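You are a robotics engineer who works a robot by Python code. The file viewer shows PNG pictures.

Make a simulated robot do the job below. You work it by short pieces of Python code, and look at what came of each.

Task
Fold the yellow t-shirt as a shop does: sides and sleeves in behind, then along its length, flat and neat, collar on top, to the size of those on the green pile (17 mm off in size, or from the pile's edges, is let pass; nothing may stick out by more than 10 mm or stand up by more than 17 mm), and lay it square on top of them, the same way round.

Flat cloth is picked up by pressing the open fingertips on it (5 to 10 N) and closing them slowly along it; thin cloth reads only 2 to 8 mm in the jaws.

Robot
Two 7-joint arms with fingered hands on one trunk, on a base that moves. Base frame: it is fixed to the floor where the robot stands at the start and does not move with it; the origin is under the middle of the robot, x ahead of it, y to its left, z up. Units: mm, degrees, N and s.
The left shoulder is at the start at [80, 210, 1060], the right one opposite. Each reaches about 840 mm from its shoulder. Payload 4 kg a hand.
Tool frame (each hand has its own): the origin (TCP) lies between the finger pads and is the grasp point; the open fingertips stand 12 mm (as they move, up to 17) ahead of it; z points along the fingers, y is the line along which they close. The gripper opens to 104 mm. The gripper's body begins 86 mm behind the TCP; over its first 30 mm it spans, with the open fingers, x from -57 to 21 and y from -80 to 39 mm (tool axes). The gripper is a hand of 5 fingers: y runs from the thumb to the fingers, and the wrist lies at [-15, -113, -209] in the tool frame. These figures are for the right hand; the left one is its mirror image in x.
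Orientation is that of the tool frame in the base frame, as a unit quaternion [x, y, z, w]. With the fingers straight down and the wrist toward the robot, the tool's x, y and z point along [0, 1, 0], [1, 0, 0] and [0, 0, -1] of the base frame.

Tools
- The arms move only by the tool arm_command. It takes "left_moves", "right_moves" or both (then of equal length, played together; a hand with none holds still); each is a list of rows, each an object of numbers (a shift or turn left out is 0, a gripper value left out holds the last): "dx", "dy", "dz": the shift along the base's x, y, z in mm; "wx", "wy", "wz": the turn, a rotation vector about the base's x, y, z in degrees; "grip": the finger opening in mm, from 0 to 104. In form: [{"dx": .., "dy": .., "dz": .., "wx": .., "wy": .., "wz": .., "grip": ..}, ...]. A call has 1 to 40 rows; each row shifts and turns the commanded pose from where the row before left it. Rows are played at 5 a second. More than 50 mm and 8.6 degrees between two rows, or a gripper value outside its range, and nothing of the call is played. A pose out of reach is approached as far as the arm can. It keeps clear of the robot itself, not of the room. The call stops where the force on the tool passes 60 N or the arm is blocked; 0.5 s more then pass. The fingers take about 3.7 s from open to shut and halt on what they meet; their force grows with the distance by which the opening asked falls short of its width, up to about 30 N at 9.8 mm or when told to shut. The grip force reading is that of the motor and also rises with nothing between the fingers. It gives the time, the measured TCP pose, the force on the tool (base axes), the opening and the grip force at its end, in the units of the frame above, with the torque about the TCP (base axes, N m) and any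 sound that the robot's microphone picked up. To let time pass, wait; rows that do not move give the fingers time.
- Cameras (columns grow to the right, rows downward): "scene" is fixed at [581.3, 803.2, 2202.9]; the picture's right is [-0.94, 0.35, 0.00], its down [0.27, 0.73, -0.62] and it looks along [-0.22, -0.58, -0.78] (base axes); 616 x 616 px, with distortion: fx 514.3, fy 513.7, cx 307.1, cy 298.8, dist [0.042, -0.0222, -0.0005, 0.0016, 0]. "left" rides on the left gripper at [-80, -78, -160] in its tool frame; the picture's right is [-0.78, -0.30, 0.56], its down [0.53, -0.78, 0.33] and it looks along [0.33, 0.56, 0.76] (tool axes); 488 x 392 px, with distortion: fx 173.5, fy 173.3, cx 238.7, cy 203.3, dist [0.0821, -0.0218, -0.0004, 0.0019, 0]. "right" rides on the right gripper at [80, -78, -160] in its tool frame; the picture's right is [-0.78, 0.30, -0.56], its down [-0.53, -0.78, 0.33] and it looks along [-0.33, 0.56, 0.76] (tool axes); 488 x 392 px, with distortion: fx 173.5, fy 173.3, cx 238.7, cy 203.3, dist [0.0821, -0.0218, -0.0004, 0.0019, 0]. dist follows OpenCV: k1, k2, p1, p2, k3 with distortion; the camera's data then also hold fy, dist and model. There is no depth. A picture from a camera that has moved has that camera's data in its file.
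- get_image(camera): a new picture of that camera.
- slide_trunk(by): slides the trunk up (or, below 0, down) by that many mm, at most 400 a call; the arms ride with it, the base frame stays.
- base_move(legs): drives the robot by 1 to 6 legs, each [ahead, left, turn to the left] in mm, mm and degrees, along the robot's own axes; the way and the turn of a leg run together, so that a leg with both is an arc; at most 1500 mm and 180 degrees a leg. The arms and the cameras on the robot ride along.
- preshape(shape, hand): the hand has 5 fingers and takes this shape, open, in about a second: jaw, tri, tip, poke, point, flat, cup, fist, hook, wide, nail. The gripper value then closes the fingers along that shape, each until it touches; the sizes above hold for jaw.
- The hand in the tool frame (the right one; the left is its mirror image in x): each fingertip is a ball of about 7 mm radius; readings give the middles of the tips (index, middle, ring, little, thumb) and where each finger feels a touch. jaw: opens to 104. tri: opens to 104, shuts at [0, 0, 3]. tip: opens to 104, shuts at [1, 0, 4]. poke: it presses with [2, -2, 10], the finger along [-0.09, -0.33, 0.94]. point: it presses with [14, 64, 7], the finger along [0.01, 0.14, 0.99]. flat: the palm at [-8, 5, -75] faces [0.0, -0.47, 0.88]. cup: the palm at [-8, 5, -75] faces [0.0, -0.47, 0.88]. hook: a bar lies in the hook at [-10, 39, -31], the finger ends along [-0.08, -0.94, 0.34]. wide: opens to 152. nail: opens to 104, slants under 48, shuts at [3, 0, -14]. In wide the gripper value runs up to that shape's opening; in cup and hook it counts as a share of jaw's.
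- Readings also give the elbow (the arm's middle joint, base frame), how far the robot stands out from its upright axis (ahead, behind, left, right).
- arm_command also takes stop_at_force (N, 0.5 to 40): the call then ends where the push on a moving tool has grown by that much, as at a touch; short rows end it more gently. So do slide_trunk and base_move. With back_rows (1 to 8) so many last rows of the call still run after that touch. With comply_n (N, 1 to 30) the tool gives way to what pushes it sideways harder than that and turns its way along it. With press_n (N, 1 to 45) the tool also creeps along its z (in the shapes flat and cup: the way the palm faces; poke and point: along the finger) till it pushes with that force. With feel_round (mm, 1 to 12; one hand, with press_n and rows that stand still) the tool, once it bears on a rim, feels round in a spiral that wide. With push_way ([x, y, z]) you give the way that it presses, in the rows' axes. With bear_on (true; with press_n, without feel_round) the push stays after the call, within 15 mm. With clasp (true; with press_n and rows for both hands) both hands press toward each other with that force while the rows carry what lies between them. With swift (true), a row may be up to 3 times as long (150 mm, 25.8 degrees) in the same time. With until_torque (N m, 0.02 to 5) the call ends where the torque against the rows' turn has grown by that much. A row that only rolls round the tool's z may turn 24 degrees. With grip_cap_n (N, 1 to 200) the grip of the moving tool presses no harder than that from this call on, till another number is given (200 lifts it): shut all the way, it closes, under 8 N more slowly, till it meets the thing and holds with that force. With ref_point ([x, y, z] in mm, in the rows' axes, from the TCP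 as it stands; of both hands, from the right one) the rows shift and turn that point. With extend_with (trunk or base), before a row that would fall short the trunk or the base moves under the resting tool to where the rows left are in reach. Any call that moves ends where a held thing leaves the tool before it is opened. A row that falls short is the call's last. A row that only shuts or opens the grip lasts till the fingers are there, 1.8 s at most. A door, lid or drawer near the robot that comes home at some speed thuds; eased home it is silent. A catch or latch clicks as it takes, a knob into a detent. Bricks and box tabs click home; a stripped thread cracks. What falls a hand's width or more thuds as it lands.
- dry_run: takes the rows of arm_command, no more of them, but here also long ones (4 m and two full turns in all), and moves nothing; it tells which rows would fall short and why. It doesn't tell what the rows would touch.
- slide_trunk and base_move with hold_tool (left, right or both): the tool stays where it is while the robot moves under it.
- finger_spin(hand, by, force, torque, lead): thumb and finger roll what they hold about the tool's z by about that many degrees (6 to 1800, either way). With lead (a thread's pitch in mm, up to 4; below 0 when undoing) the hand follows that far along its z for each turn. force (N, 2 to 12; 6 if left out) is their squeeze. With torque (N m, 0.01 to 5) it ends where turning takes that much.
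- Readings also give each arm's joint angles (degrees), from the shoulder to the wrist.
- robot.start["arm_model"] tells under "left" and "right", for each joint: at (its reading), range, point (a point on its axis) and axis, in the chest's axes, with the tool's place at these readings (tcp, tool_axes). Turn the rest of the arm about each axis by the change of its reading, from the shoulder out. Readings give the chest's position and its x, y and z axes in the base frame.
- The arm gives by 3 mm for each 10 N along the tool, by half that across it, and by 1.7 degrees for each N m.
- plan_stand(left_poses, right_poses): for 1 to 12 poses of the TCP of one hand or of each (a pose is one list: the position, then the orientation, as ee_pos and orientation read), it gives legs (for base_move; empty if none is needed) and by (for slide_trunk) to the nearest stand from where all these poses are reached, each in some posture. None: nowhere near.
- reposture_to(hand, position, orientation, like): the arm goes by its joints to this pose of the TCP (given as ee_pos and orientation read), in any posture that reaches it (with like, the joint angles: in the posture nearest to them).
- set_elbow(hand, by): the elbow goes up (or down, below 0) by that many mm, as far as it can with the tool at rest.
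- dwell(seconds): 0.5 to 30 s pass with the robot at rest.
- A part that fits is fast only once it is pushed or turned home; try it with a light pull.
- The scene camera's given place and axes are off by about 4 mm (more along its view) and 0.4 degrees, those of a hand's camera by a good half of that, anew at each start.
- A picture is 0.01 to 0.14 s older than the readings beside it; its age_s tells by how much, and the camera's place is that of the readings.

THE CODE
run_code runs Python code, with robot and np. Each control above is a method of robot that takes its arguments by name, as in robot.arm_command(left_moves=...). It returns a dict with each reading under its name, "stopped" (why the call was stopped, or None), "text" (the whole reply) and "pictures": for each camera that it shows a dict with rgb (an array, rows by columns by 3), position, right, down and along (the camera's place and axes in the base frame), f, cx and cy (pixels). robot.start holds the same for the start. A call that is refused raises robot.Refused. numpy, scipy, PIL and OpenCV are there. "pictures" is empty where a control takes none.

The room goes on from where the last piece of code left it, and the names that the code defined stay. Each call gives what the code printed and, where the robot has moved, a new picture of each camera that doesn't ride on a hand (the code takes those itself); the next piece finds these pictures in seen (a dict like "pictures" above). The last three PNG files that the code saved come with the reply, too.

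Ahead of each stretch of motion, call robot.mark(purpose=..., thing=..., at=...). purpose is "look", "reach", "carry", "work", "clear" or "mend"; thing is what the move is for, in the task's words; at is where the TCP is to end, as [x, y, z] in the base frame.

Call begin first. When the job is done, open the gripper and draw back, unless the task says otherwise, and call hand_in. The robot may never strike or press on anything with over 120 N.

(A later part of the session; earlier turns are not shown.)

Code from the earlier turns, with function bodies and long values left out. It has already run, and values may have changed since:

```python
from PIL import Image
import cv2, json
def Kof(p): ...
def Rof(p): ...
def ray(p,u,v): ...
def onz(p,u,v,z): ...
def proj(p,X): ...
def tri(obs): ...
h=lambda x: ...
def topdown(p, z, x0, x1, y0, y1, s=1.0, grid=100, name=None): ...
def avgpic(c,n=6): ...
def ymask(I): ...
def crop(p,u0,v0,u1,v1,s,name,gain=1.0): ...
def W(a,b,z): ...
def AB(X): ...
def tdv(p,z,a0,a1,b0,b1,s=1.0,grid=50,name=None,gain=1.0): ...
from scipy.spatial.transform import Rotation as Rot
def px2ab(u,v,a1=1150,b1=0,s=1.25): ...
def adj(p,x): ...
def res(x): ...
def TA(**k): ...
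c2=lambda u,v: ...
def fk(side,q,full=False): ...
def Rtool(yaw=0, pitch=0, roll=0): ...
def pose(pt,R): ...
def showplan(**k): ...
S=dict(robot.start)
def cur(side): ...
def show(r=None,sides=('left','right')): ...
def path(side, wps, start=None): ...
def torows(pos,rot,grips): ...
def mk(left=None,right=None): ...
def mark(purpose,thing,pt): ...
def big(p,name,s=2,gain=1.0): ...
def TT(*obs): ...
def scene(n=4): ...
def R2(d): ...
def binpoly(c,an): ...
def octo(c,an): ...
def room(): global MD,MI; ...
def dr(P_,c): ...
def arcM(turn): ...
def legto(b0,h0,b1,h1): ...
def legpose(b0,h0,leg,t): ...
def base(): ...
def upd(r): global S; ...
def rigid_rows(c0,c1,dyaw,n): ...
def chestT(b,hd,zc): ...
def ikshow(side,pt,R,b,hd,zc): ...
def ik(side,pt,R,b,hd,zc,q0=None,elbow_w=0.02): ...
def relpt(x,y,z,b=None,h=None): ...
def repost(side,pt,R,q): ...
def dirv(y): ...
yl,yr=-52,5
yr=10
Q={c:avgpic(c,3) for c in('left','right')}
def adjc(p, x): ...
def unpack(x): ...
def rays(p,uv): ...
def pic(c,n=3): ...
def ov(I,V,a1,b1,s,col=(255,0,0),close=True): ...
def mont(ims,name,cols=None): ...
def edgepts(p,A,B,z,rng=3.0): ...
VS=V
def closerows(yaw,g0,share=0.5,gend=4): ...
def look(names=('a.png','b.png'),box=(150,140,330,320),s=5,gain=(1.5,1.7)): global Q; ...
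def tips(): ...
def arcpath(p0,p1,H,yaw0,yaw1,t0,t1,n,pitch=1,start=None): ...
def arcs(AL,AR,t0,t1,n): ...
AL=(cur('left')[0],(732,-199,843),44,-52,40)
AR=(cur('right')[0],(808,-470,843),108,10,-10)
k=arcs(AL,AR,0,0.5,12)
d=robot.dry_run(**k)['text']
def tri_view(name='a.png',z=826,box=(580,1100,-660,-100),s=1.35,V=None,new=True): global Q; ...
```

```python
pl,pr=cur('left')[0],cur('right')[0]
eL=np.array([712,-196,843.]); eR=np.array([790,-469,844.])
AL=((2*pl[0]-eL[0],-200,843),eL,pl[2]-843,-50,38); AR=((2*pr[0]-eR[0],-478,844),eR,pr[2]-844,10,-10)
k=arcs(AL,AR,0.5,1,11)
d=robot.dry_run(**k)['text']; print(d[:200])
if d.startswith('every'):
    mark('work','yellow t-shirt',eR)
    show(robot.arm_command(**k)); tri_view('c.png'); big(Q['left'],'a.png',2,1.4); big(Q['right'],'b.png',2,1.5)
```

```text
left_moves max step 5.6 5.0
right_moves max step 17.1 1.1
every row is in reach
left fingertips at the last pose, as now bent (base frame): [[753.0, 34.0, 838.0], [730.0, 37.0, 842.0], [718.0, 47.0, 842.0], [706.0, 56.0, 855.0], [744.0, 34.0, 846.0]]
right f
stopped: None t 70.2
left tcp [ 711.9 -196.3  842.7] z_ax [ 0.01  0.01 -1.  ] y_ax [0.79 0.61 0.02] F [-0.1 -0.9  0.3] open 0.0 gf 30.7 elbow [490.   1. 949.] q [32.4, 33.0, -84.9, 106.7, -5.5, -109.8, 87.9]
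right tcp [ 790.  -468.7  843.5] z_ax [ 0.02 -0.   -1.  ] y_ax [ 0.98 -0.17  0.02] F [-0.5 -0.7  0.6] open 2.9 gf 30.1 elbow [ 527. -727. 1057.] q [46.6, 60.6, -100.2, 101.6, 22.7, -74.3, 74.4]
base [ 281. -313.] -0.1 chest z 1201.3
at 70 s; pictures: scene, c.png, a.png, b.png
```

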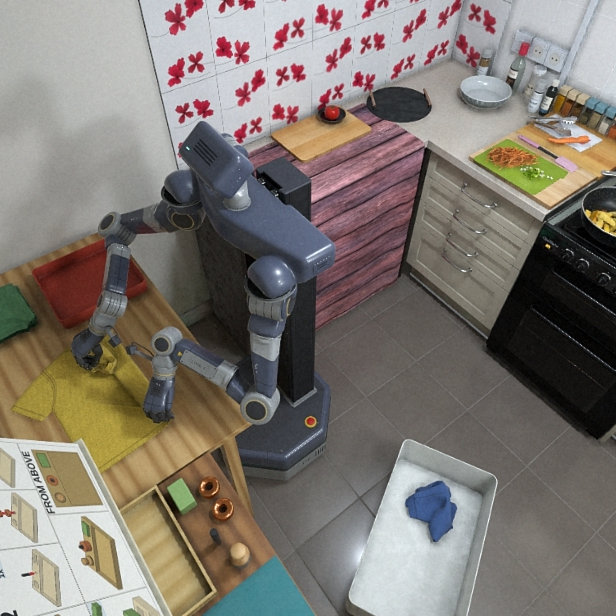

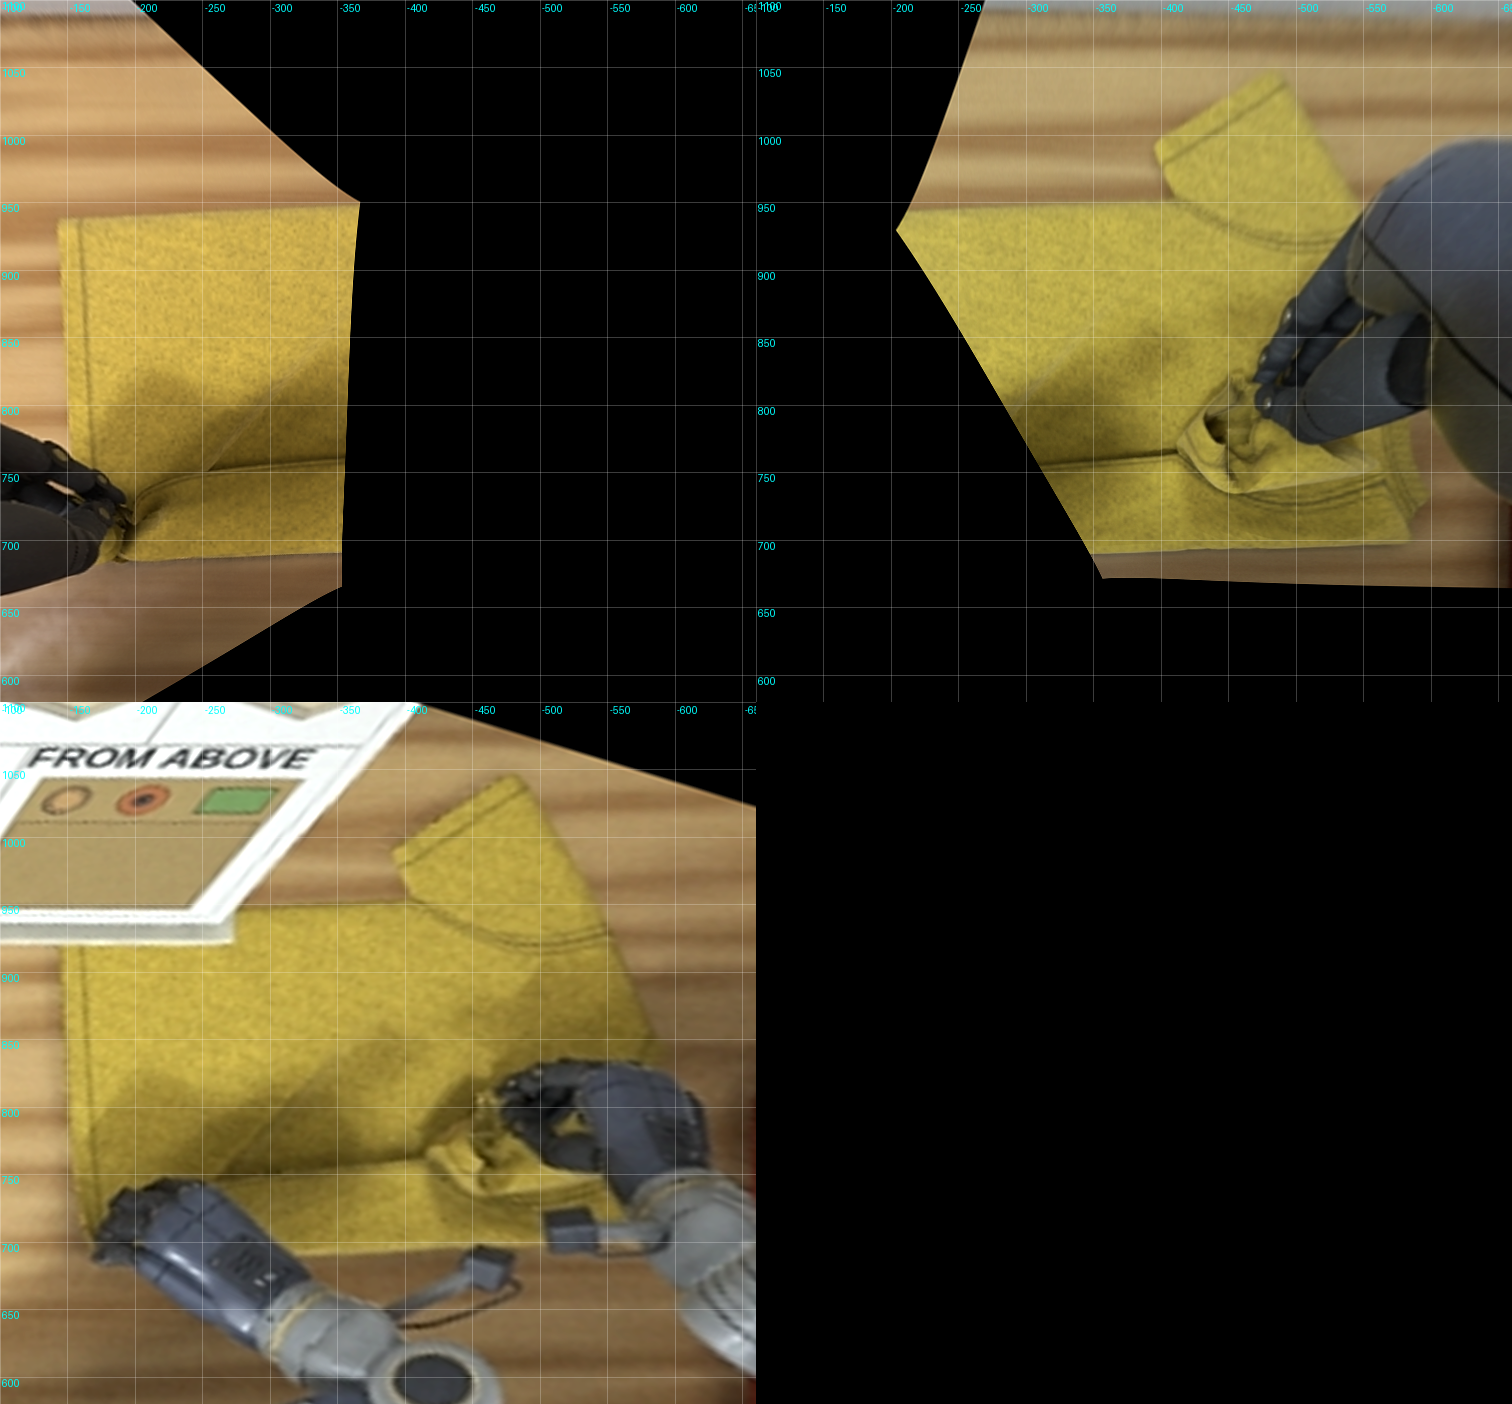

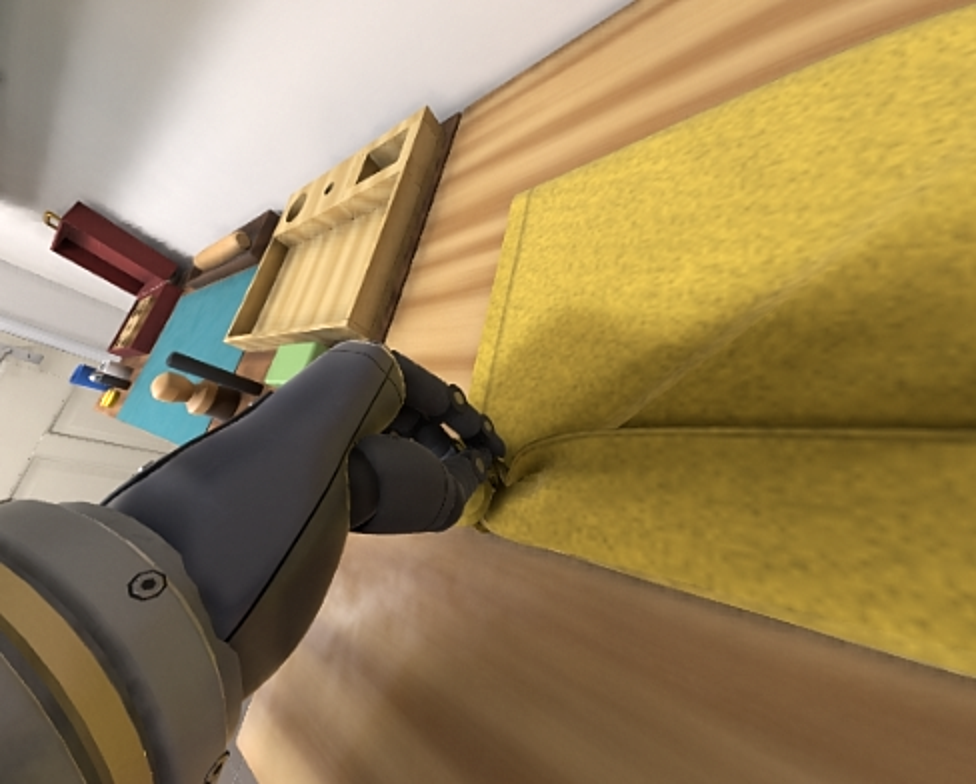

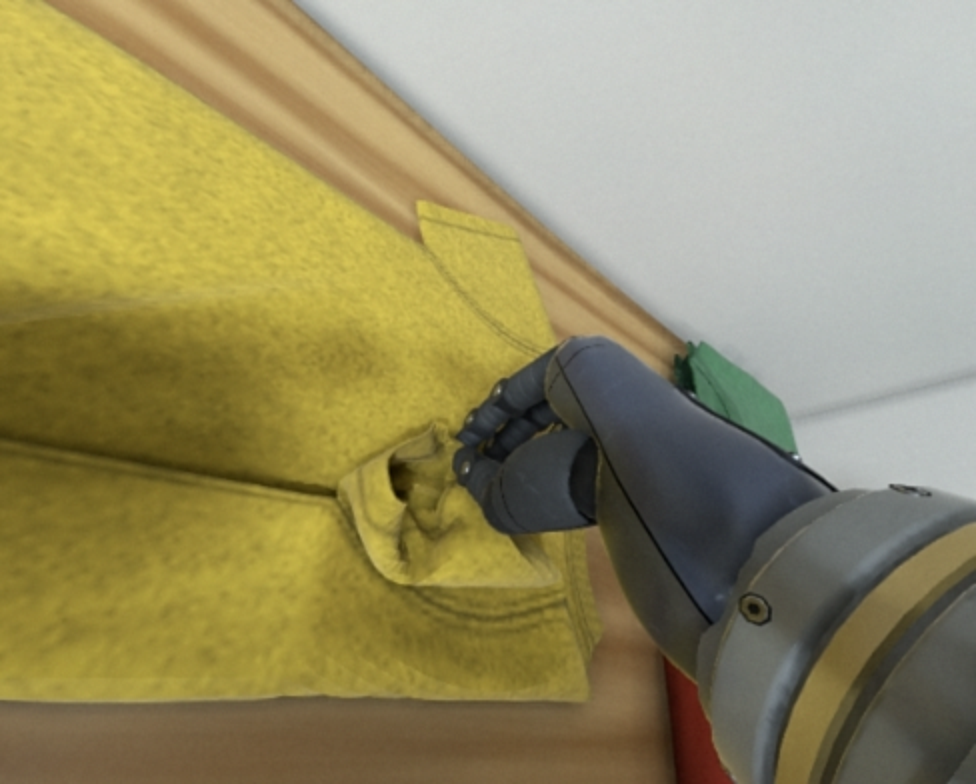

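```python
crop(Q['right'],150,190,310,320,7,'a.png',1.6)
pl,pr=cur('left')[0],cur('right')[0]
dl=dirv(42); drr=dirv(15)
k=mk(left=[(2,pl+[3,0,0],None),(5,pl+[3,0,0]+13*dl,None,32),(5,pl+[3,0,-1]+48*dl,None),(4,pl+[3,0,45]+80*dl,Rtool(25,1))],
     right=[(2,pr+[6,0,0],None),(5,pr+[6,0,0]+13*drr,None,32),(5,pr+[6,0,0]+55*drr,None),(4,pr+[6,0,50]+90*drr,None)])
d=robot.dry_run(**k)['text']; print(d[:200])
if d.startswith('every'):
    mark('clear','yellow t-shirt',pr+[6,0,50]+90*drr)
    show(robot.arm_command(**k)); tri_view('c.png'); big(Q['right'],'b.png',2,1.5)
```

```text
left_moves 16 max step 18.6 3.2
right_moves 16 max step 20.0 0.0
every row is in reach
left fingertips at the last pose, as now bent (base frame): [[797.0, 100.0, 883.0], [776.0, 108.0, 887.0], [765.0, 120.0, 887.0], [756.0, 132.0, 900.0], [790.0, 103.0, 891.0]]
ri
stopped: None t 73.9
left tcp [ 775.  -142.2  888.6] z_ax [ 0.02  0.01 -1.  ] y_ax [0.91 0.42 0.02] F [ 0.5 -0.8 -3.4] open 31.7 gf 0.0 elbow [503.  50. 981.] q [42.4, 43.8, -79.0, 107.6, 8.6, -98.5, 67.9]
right tcp [ 883.6 -445.1  893.6] z_ax [ 0.02 -0.   -1.  ] y_ax [ 0.98 -0.17  0.02] F [-0.2 -1.5  0. ] open 30.6 gf 0.1 elbow [ 590. -687. 1097.] q [31.2, 70.1, -87.9, 83.4, 35.4, -72.6, 67.1]
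base [ 281. -313.] -0.1 chest z 1199.8
at 74 s; pictures: scene, a.png, c.png, b.png
```

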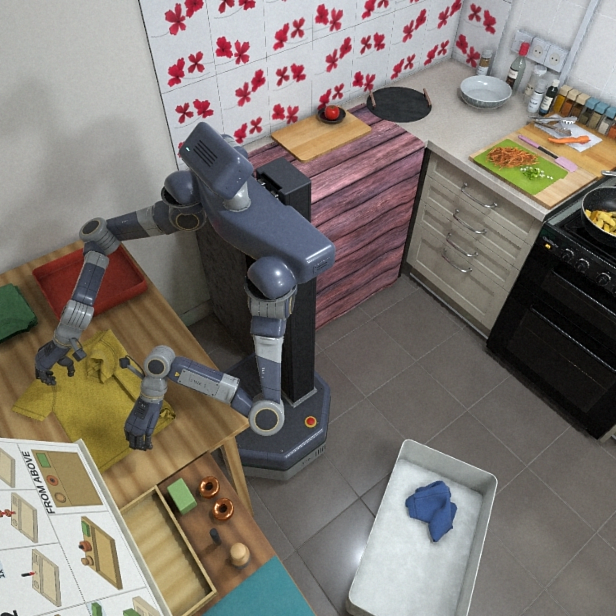

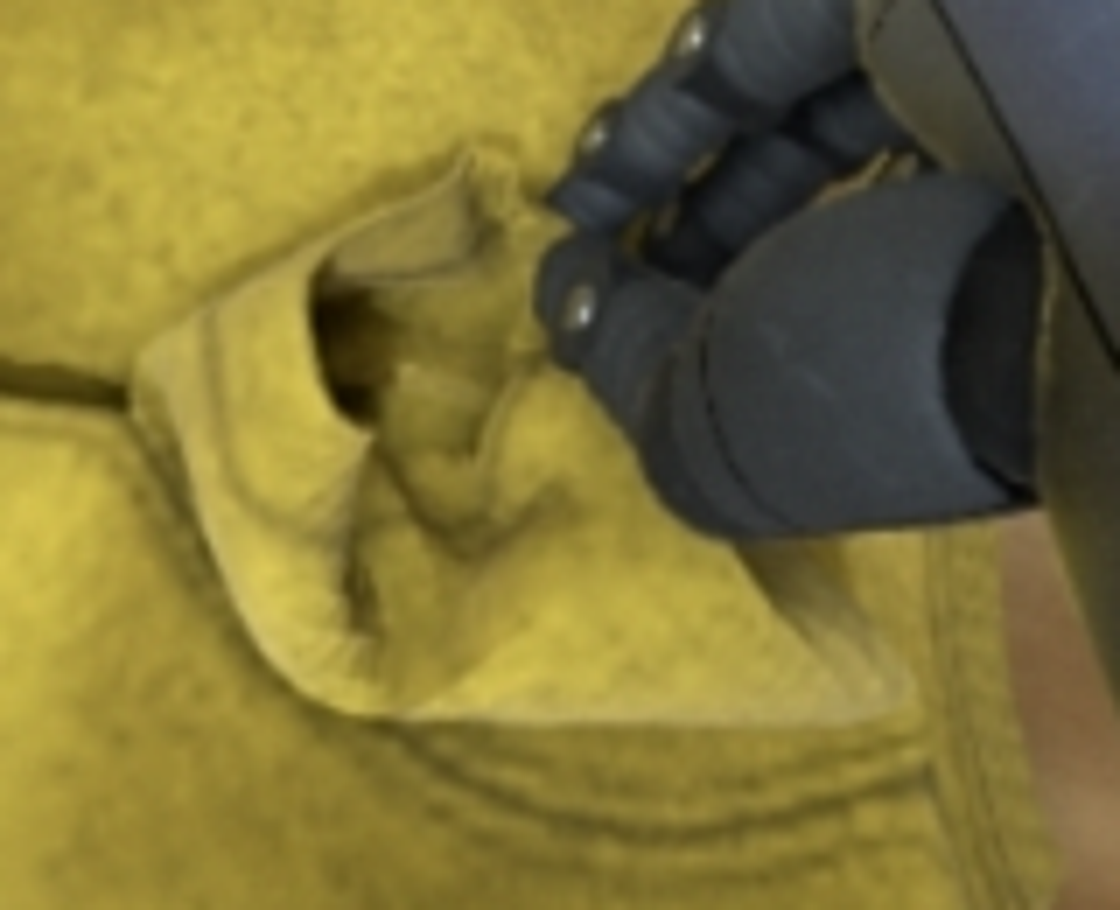

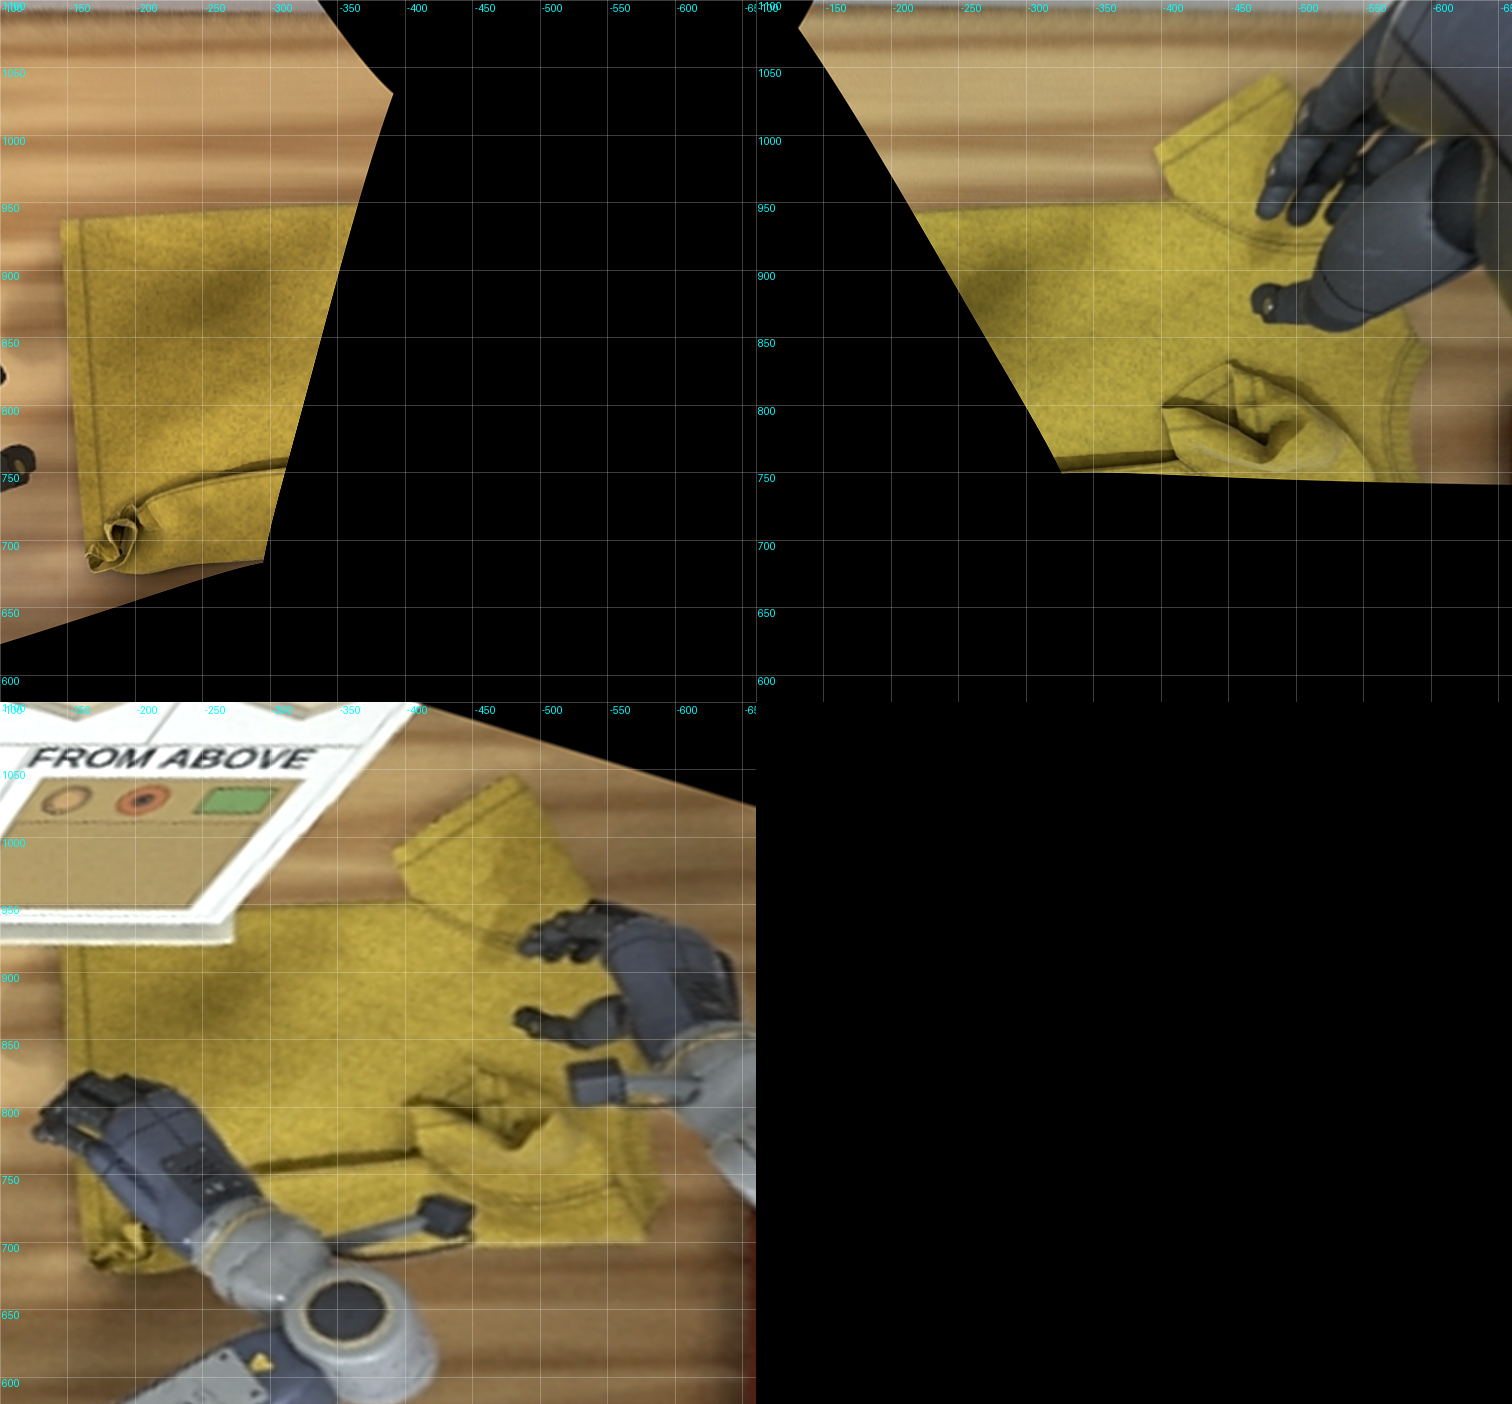

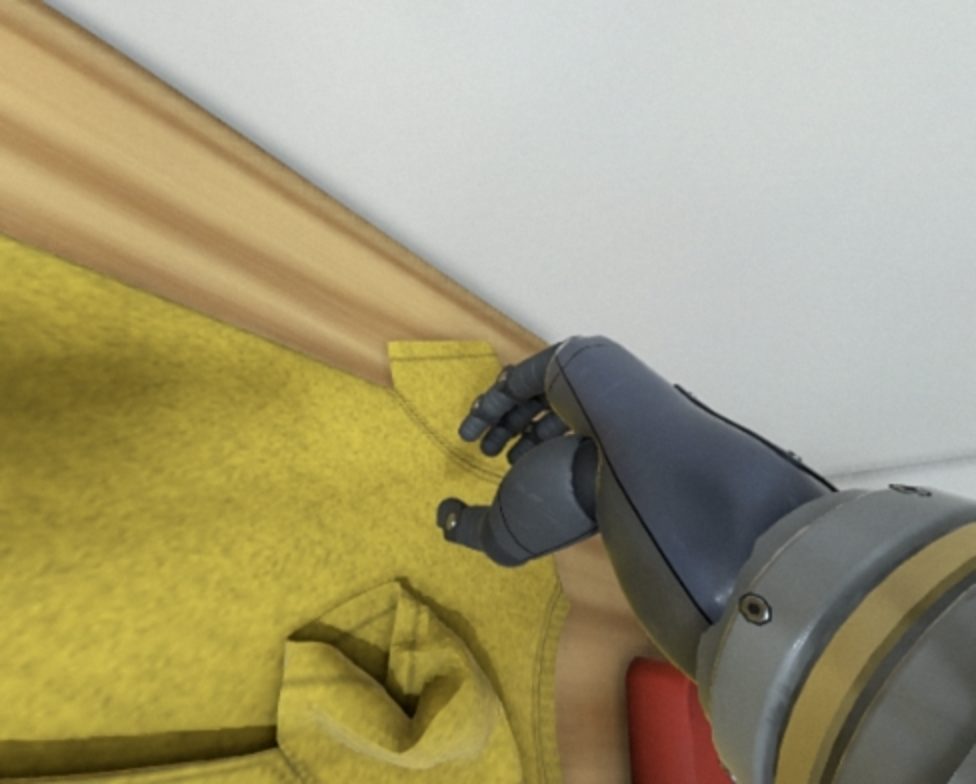

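```python
Q={c:pic(c,8) for c in('left','right','scene')}
def zoomw(p,pt,r,s,gain=1.6):
    u,v=proj(p,W(*pt))[0]; M=np.array([[1/s,0,u-r],[0,1/s,v-r]],np.float32)
    im=cv2.warpAffine(p['rgb'],M,(int(2*r*s),int(2*r*s)),flags=cv2.INTER_CUBIC|cv2.WARP_INVERSE_MAP)
    return Image.fromarray(np.clip(im*float(gain),0,255).astype(np.uint8))
mont([tdv(Q['left'],835,650,790,-260,-120,5,grid=20,gain=1.6),tdv(Q['scene'],835,650,790,-260,-120,5,grid=20,gain=1.4)],'a.png')
mont([tdv(Q['right'],835,700,880,-570,-390,4,grid=20,gain=1.5),tdv(Q['scene'],835,700,880,-570,-390,4,grid=20,gain=1.4)],'b.png')
```

```text
at 74 s; pictures: a.png, b.png
```

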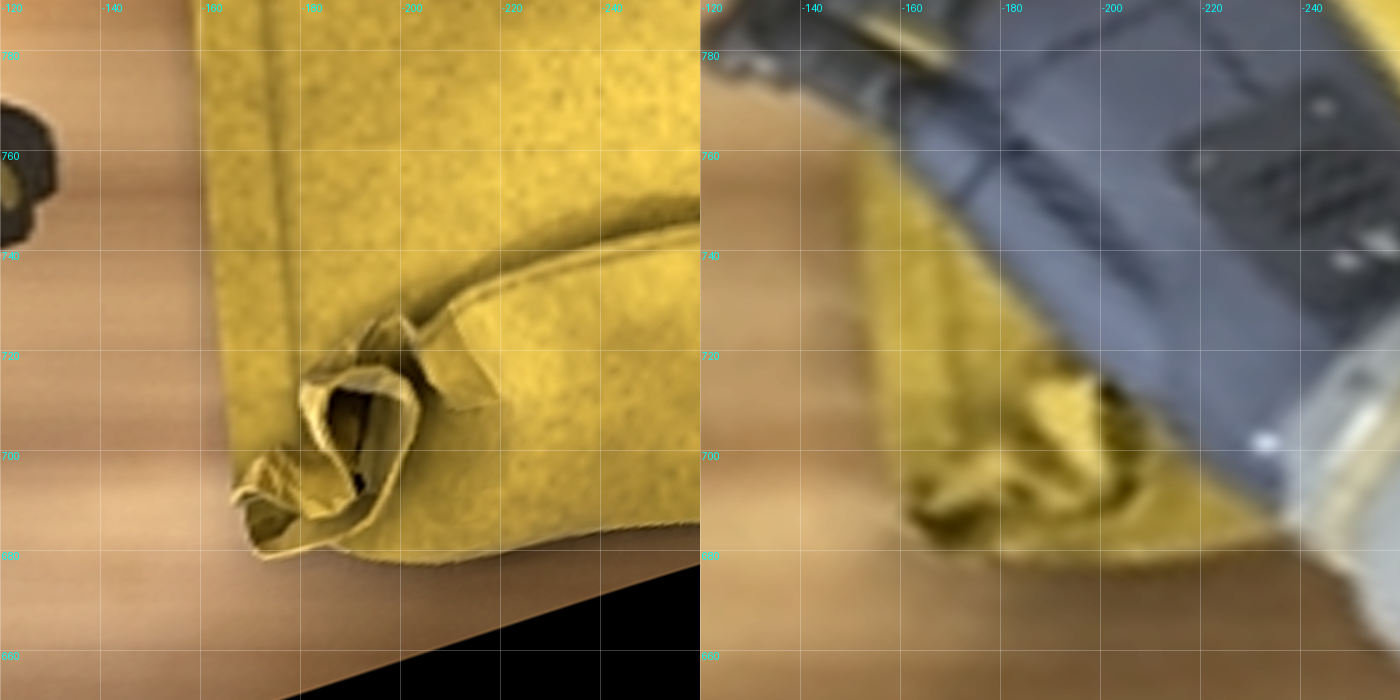

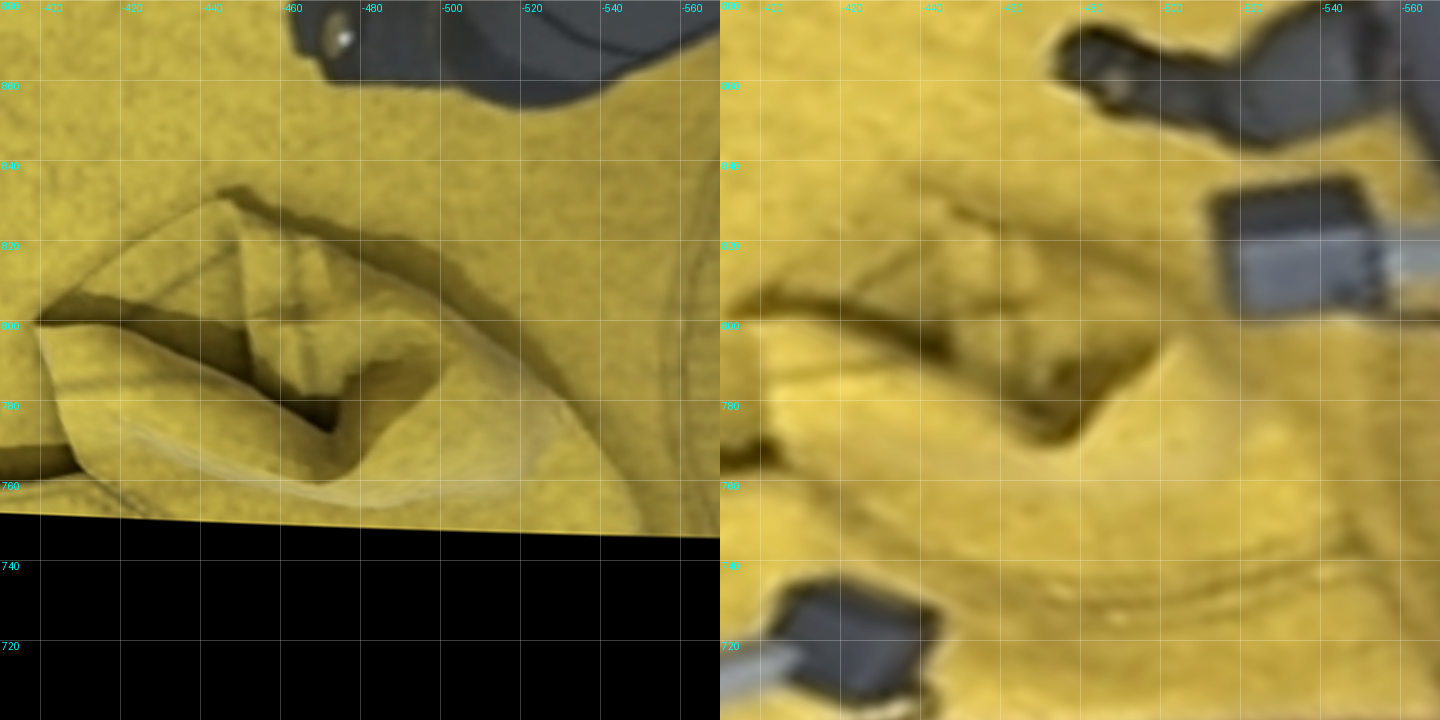

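```python
yl,yr=50,16
sL=np.array([706,-236,0.]); sR=np.array([760,-477,0.])
k=mk(left=[(7,sL+[0,0,868],Rtool(yl,2.5),6),(3,sL+[0,0,839],None)],right=[(7,sR+[0,0,872],Rtool(yr,2.5),6),(3,sR+[0,0,840],None)])
def spreadrows(yaw,g0,g1,share=0.5,step=5.0,dz=0):
    n=int(np.ceil((g1-g0)/step)); rows=[]
    for i in range(1,n+1):
        d=W(*(dirv(yaw)*share*(g1-g0)/n)); rows.append(dict(dx=float(d[0]),dy=float(d[1]),dz=dz/n,grip=float(g0+(g1-g0)*i/n)))
    return rows
k2={'left_moves':k['left_moves']+spreadrows(yl,6,92),'right_moves':k['right_moves']+spreadrows(yr,6,92)}
print(robot.dry_run(**k2)['text'])
```

```text
left_moves 10 max step 27.2 3.6
right_moves 10 max step 29.8 3.7
every row is in reach
left fingertips at the last pose, as now bent (base frame): [[775.0, 47.0, 836.0], [760.0, 55.0, 836.0], [744.0, 60.0, 839.0], [732.0, 68.0, 852.0], [752.0, 6.0, 835.0]]
right fingertips at the last pose, as now bent (base frame): [[920.0, -184.0, 837.0], [929.0, -198.0, 837.0], [939.0, -212.0, 841.0], [948.0, -224.0, 853.0], [884.0, -215.0, 836.0]]
at 74 s; pictures: scene
```

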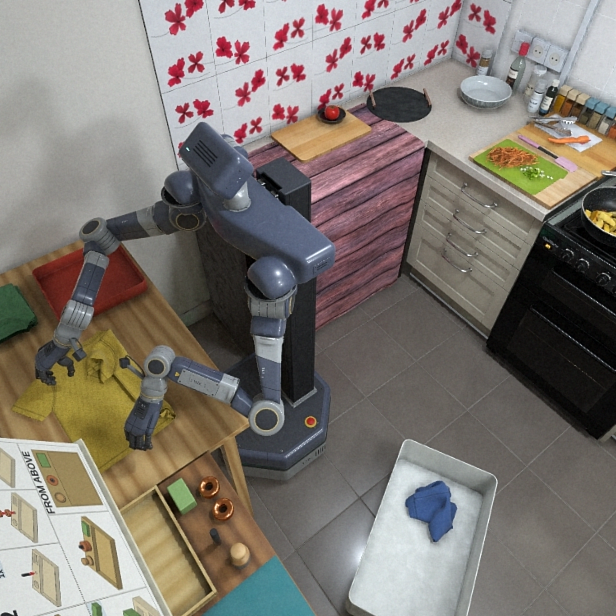

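```python
k=mk(left=[(7,sL+[0,0,868],Rtool(yl,2.5),6),(4,sL+[0,0,835],None)],right=[(7,sR+[0,0,872],Rtool(yr,2.5),6),(4,sR+[0,0,835.5],None)])
mark('mend','yellow t-shirt',sR+[0,0,835.5])
show(robot.arm_command(**k)); tips(); look(box=(130,130,340,340),s=4)
```

```text
left_moves 11 max step 26.5 3.6
right_moves 11 max step 29.0 3.7
stopped: None t 76.6
left tcp [ 706.1 -237.2  836.4] z_ax [ 0.03  0.03 -1.  ] y_ax [0.64 0.76 0.04] F [-0.4 -0.2  0.9] open 4.0 gf 0.2 elbow [ 634.  -24. 1093.] q [12.5, 68.0, -105.7, 97.1, 39.9, -108.7, 139.0]
right tcp [ 759.4 -477.9  836.1] z_ax [ 0.05  0.02 -1.  ] y_ax [0.96 0.27 0.05] F [-0.5 -1.   2. ] open 7.6 gf 0.0 elbow [ 470. -770. 1073.] q [61.8, 63.4, -108.7, 107.2, 30.1, -51.4, 48.1]
base [ 281. -313.] -0.1 chest z 1200.9
left [[-6.7, 9.4, 3.8], [10.9, 10.2, 3.6], [27.9, 10.8, 1.1], [42.6, 13.7, -12.1], [-0.5, -9.5, 3.3]] None
right [[6.4, 10.4, 3.9], [-10.7, 10.4, 4.2], [-27.6, 11.6, -0.2], [-41.9, 13.3, -12.6], [0.5, -10.7, 3.4]] None
at 77 s; pictures: scene, a.png, b.png
```

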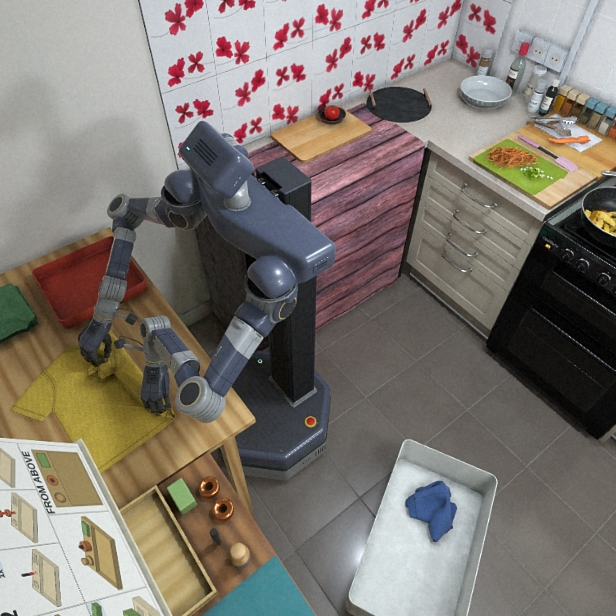

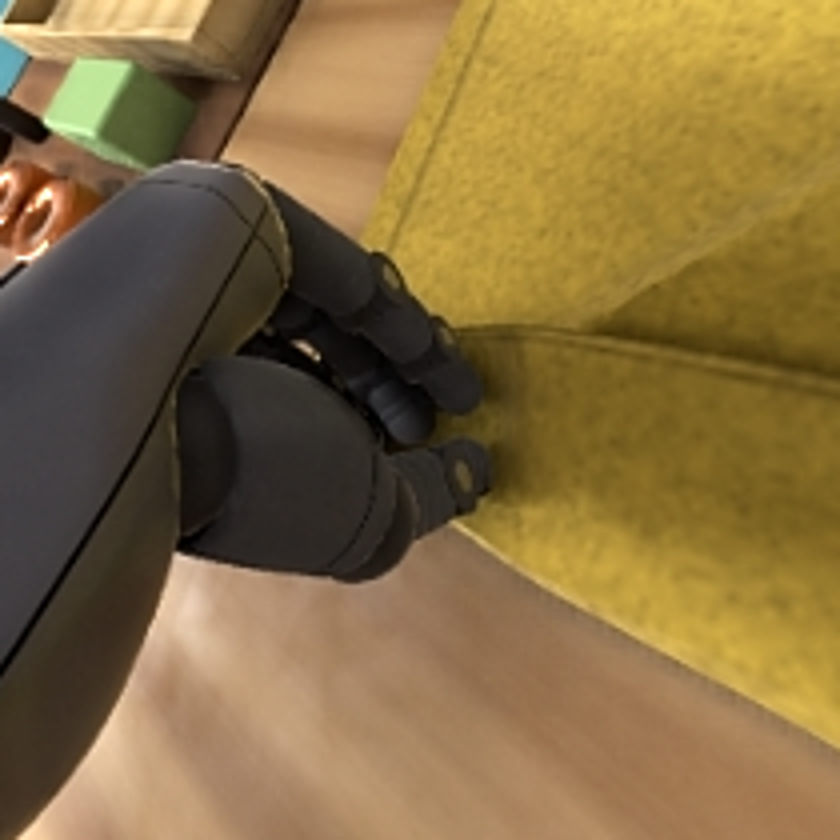

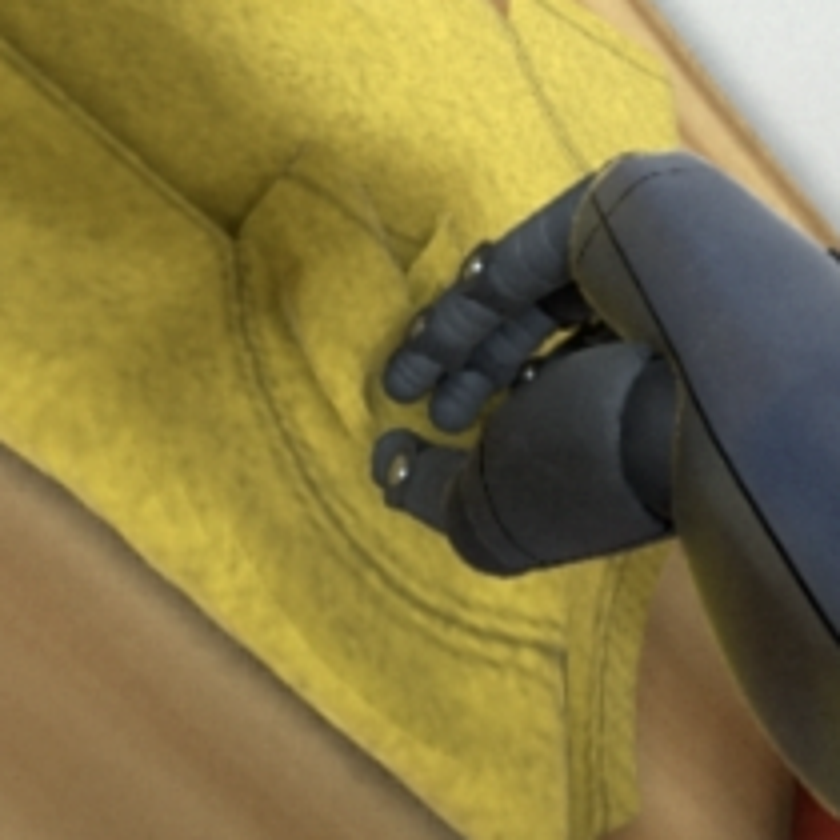

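```python
mark('mend','yellow t-shirt',sR+[0,0,834]+43*dirv(yr))
show(robot.arm_command(left_moves=[{'dz':-2.0},{}]+spreadrows(yl,6,50),right_moves=[{'dz':-1.6},{}]+spreadrows(yr,6,50))); tips(); look(box=(110,110,340,340),s=4)
```

```text
stopped: None t 79.4
left tcp [ 720.8 -220.   835.4] z_ax [ 0.03  0.02 -1.  ] y_ax [0.64 0.76 0.04] F [-1.2 -1.   3.7] open 51.1 gf 0.1 elbow [ 629.   -7. 1098.] q [16.2, 68.8, -106.3, 96.9, 39.2, -106.0, 135.9]
right tcp [ 779.8 -470.9  836. ] z_ax [ 0.04  0.02 -1.  ] y_ax [0.96 0.27 0.05] F [-1.  -1.6  4.5] open 50.0 gf 0.0 elbow [ 490. -762. 1073.] q [57.3, 63.8, -105.8, 102.8, 32.6, -51.3, 47.1]
base [ 281. -313.] -0.1 chest z 1200.8
left [[-6.3, 31.4, 4.6], [12.0, 32.7, 3.4], [26.7, 33.4, 0.6], [42.2, 34.8, -12.1], [-0.7, -34.6, 3.5]] None
right [[6.5, 31.0, 4.6], [-11.1, 31.9, 4.1], [-28.1, 32.3, 0.8], [-42.1, 33.6, -11.8], [-0.1, -34.2, 3.1]] None
at 79 s; pictures: scene, a.png, b.png
```

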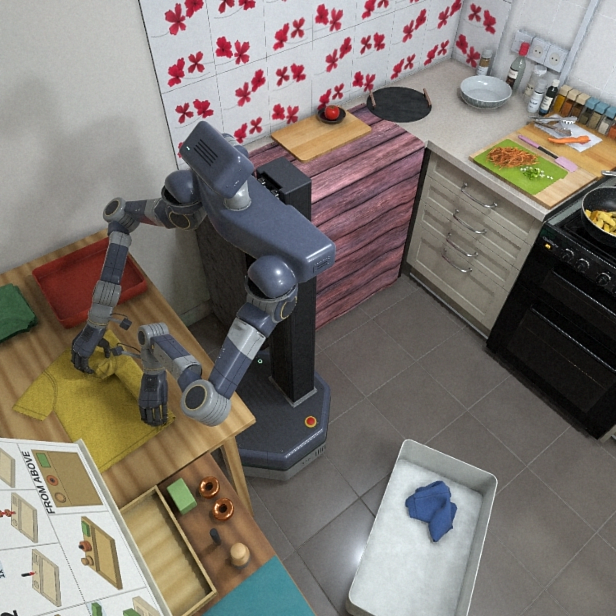

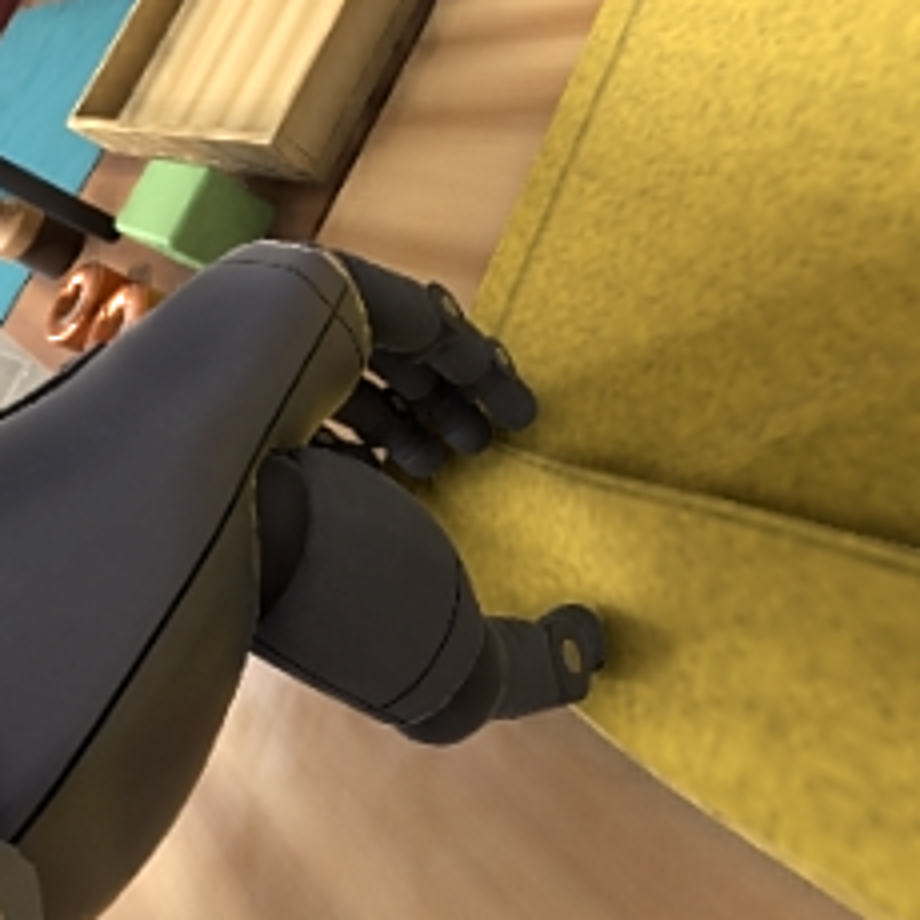

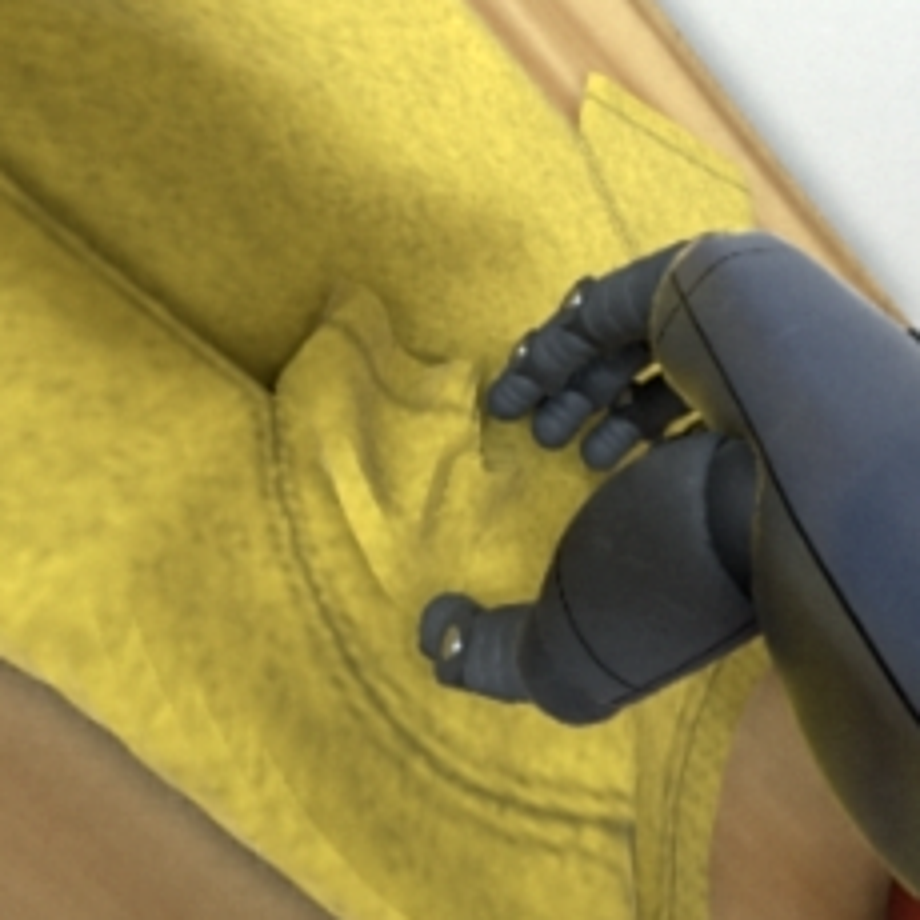

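```python
def spreadpath(side,y0,y1,g0,g1,n,z,pitch=2.5):
    p0=cur(side)[0]; th=p0-(g0/2+9)*dirv(y0); w=[]
    for i in range(1,n+1):
        u=i/n; y=y0+(y1-y0)*u; g=g0+(g1-g0)*u; q=th+(g/2+9)*dirv(y); q[2]=z; w.append((1,q,Rtool(y,pitch),g))
    return w
wl=spreadpath('left',50,58,50,100,10,834.5); wr=spreadpath('right',16,14,50,104,10,835)
wl+=[(1,None,None),(5,wl[-1][1]+[25,10,75],Rtool(35,1),60)]; wr+=[(1,None,None),(5,wr[-1][1]+[25,5,90],Rtool(5,1),60)]
k=mk(left=wl,right=wr)
for s in k: # keep the fingers open till they have left the cloth
    rows=k[s]; g=rows[11].pop('grip'); rows[13]['grip']=g
d=robot.dry_run(**k)['text']; print(d[:200])
if d.startswith('every'):
    mark('mend','yellow t-shirt',wr[-1][1])
    show(robot.arm_command(**k)); tri_view('c.png',z=829); big(Q['left'],'a.png',2,1.4); big(Q['right'],'b.png',2,1.5)
```

```text
left_moves 16 max step 27.0 4.6
right_moves 16 max step 31.7 1.8
every row is in reach
left fingertips at the last pose, as now bent (base frame): [[799.0, 74.0, 903.0], [786.0, 85.0, 904.0], [774.0, 95.0, 908.0], [763.0, 105.0, 920.0], [755.0, 25.0, 903.0]]
right 
stopped: None t 83.1
left tcp [ 754.6 -184.7  906.8] z_ax [ 0.01  0.01 -1.  ] y_ax [0.82 0.58 0.02] F [-0.7 -0.5 -2.2] open 59.4 gf 0.0 elbow [ 617.   55. 1162.] q [28.2, 81.9, -102.8, 106.4, 44.4, -97.6, 116.3]
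right tcp [ 831.8 -459.6  923.5] z_ax [ 0.02 -0.   -1.  ] y_ax [1.   0.09 0.02] F [ 0.2 -1.4  0.7] open 58.3 gf 0.1 elbow [ 552. -737. 1113.] q [44.1, 73.0, -89.9, 98.6, 43.2, -68.4, 53.7]
base [ 281. -313.] -0.1 chest z 1200.3
at 83 s; pictures: scene, c.png, a.png, b.png
```

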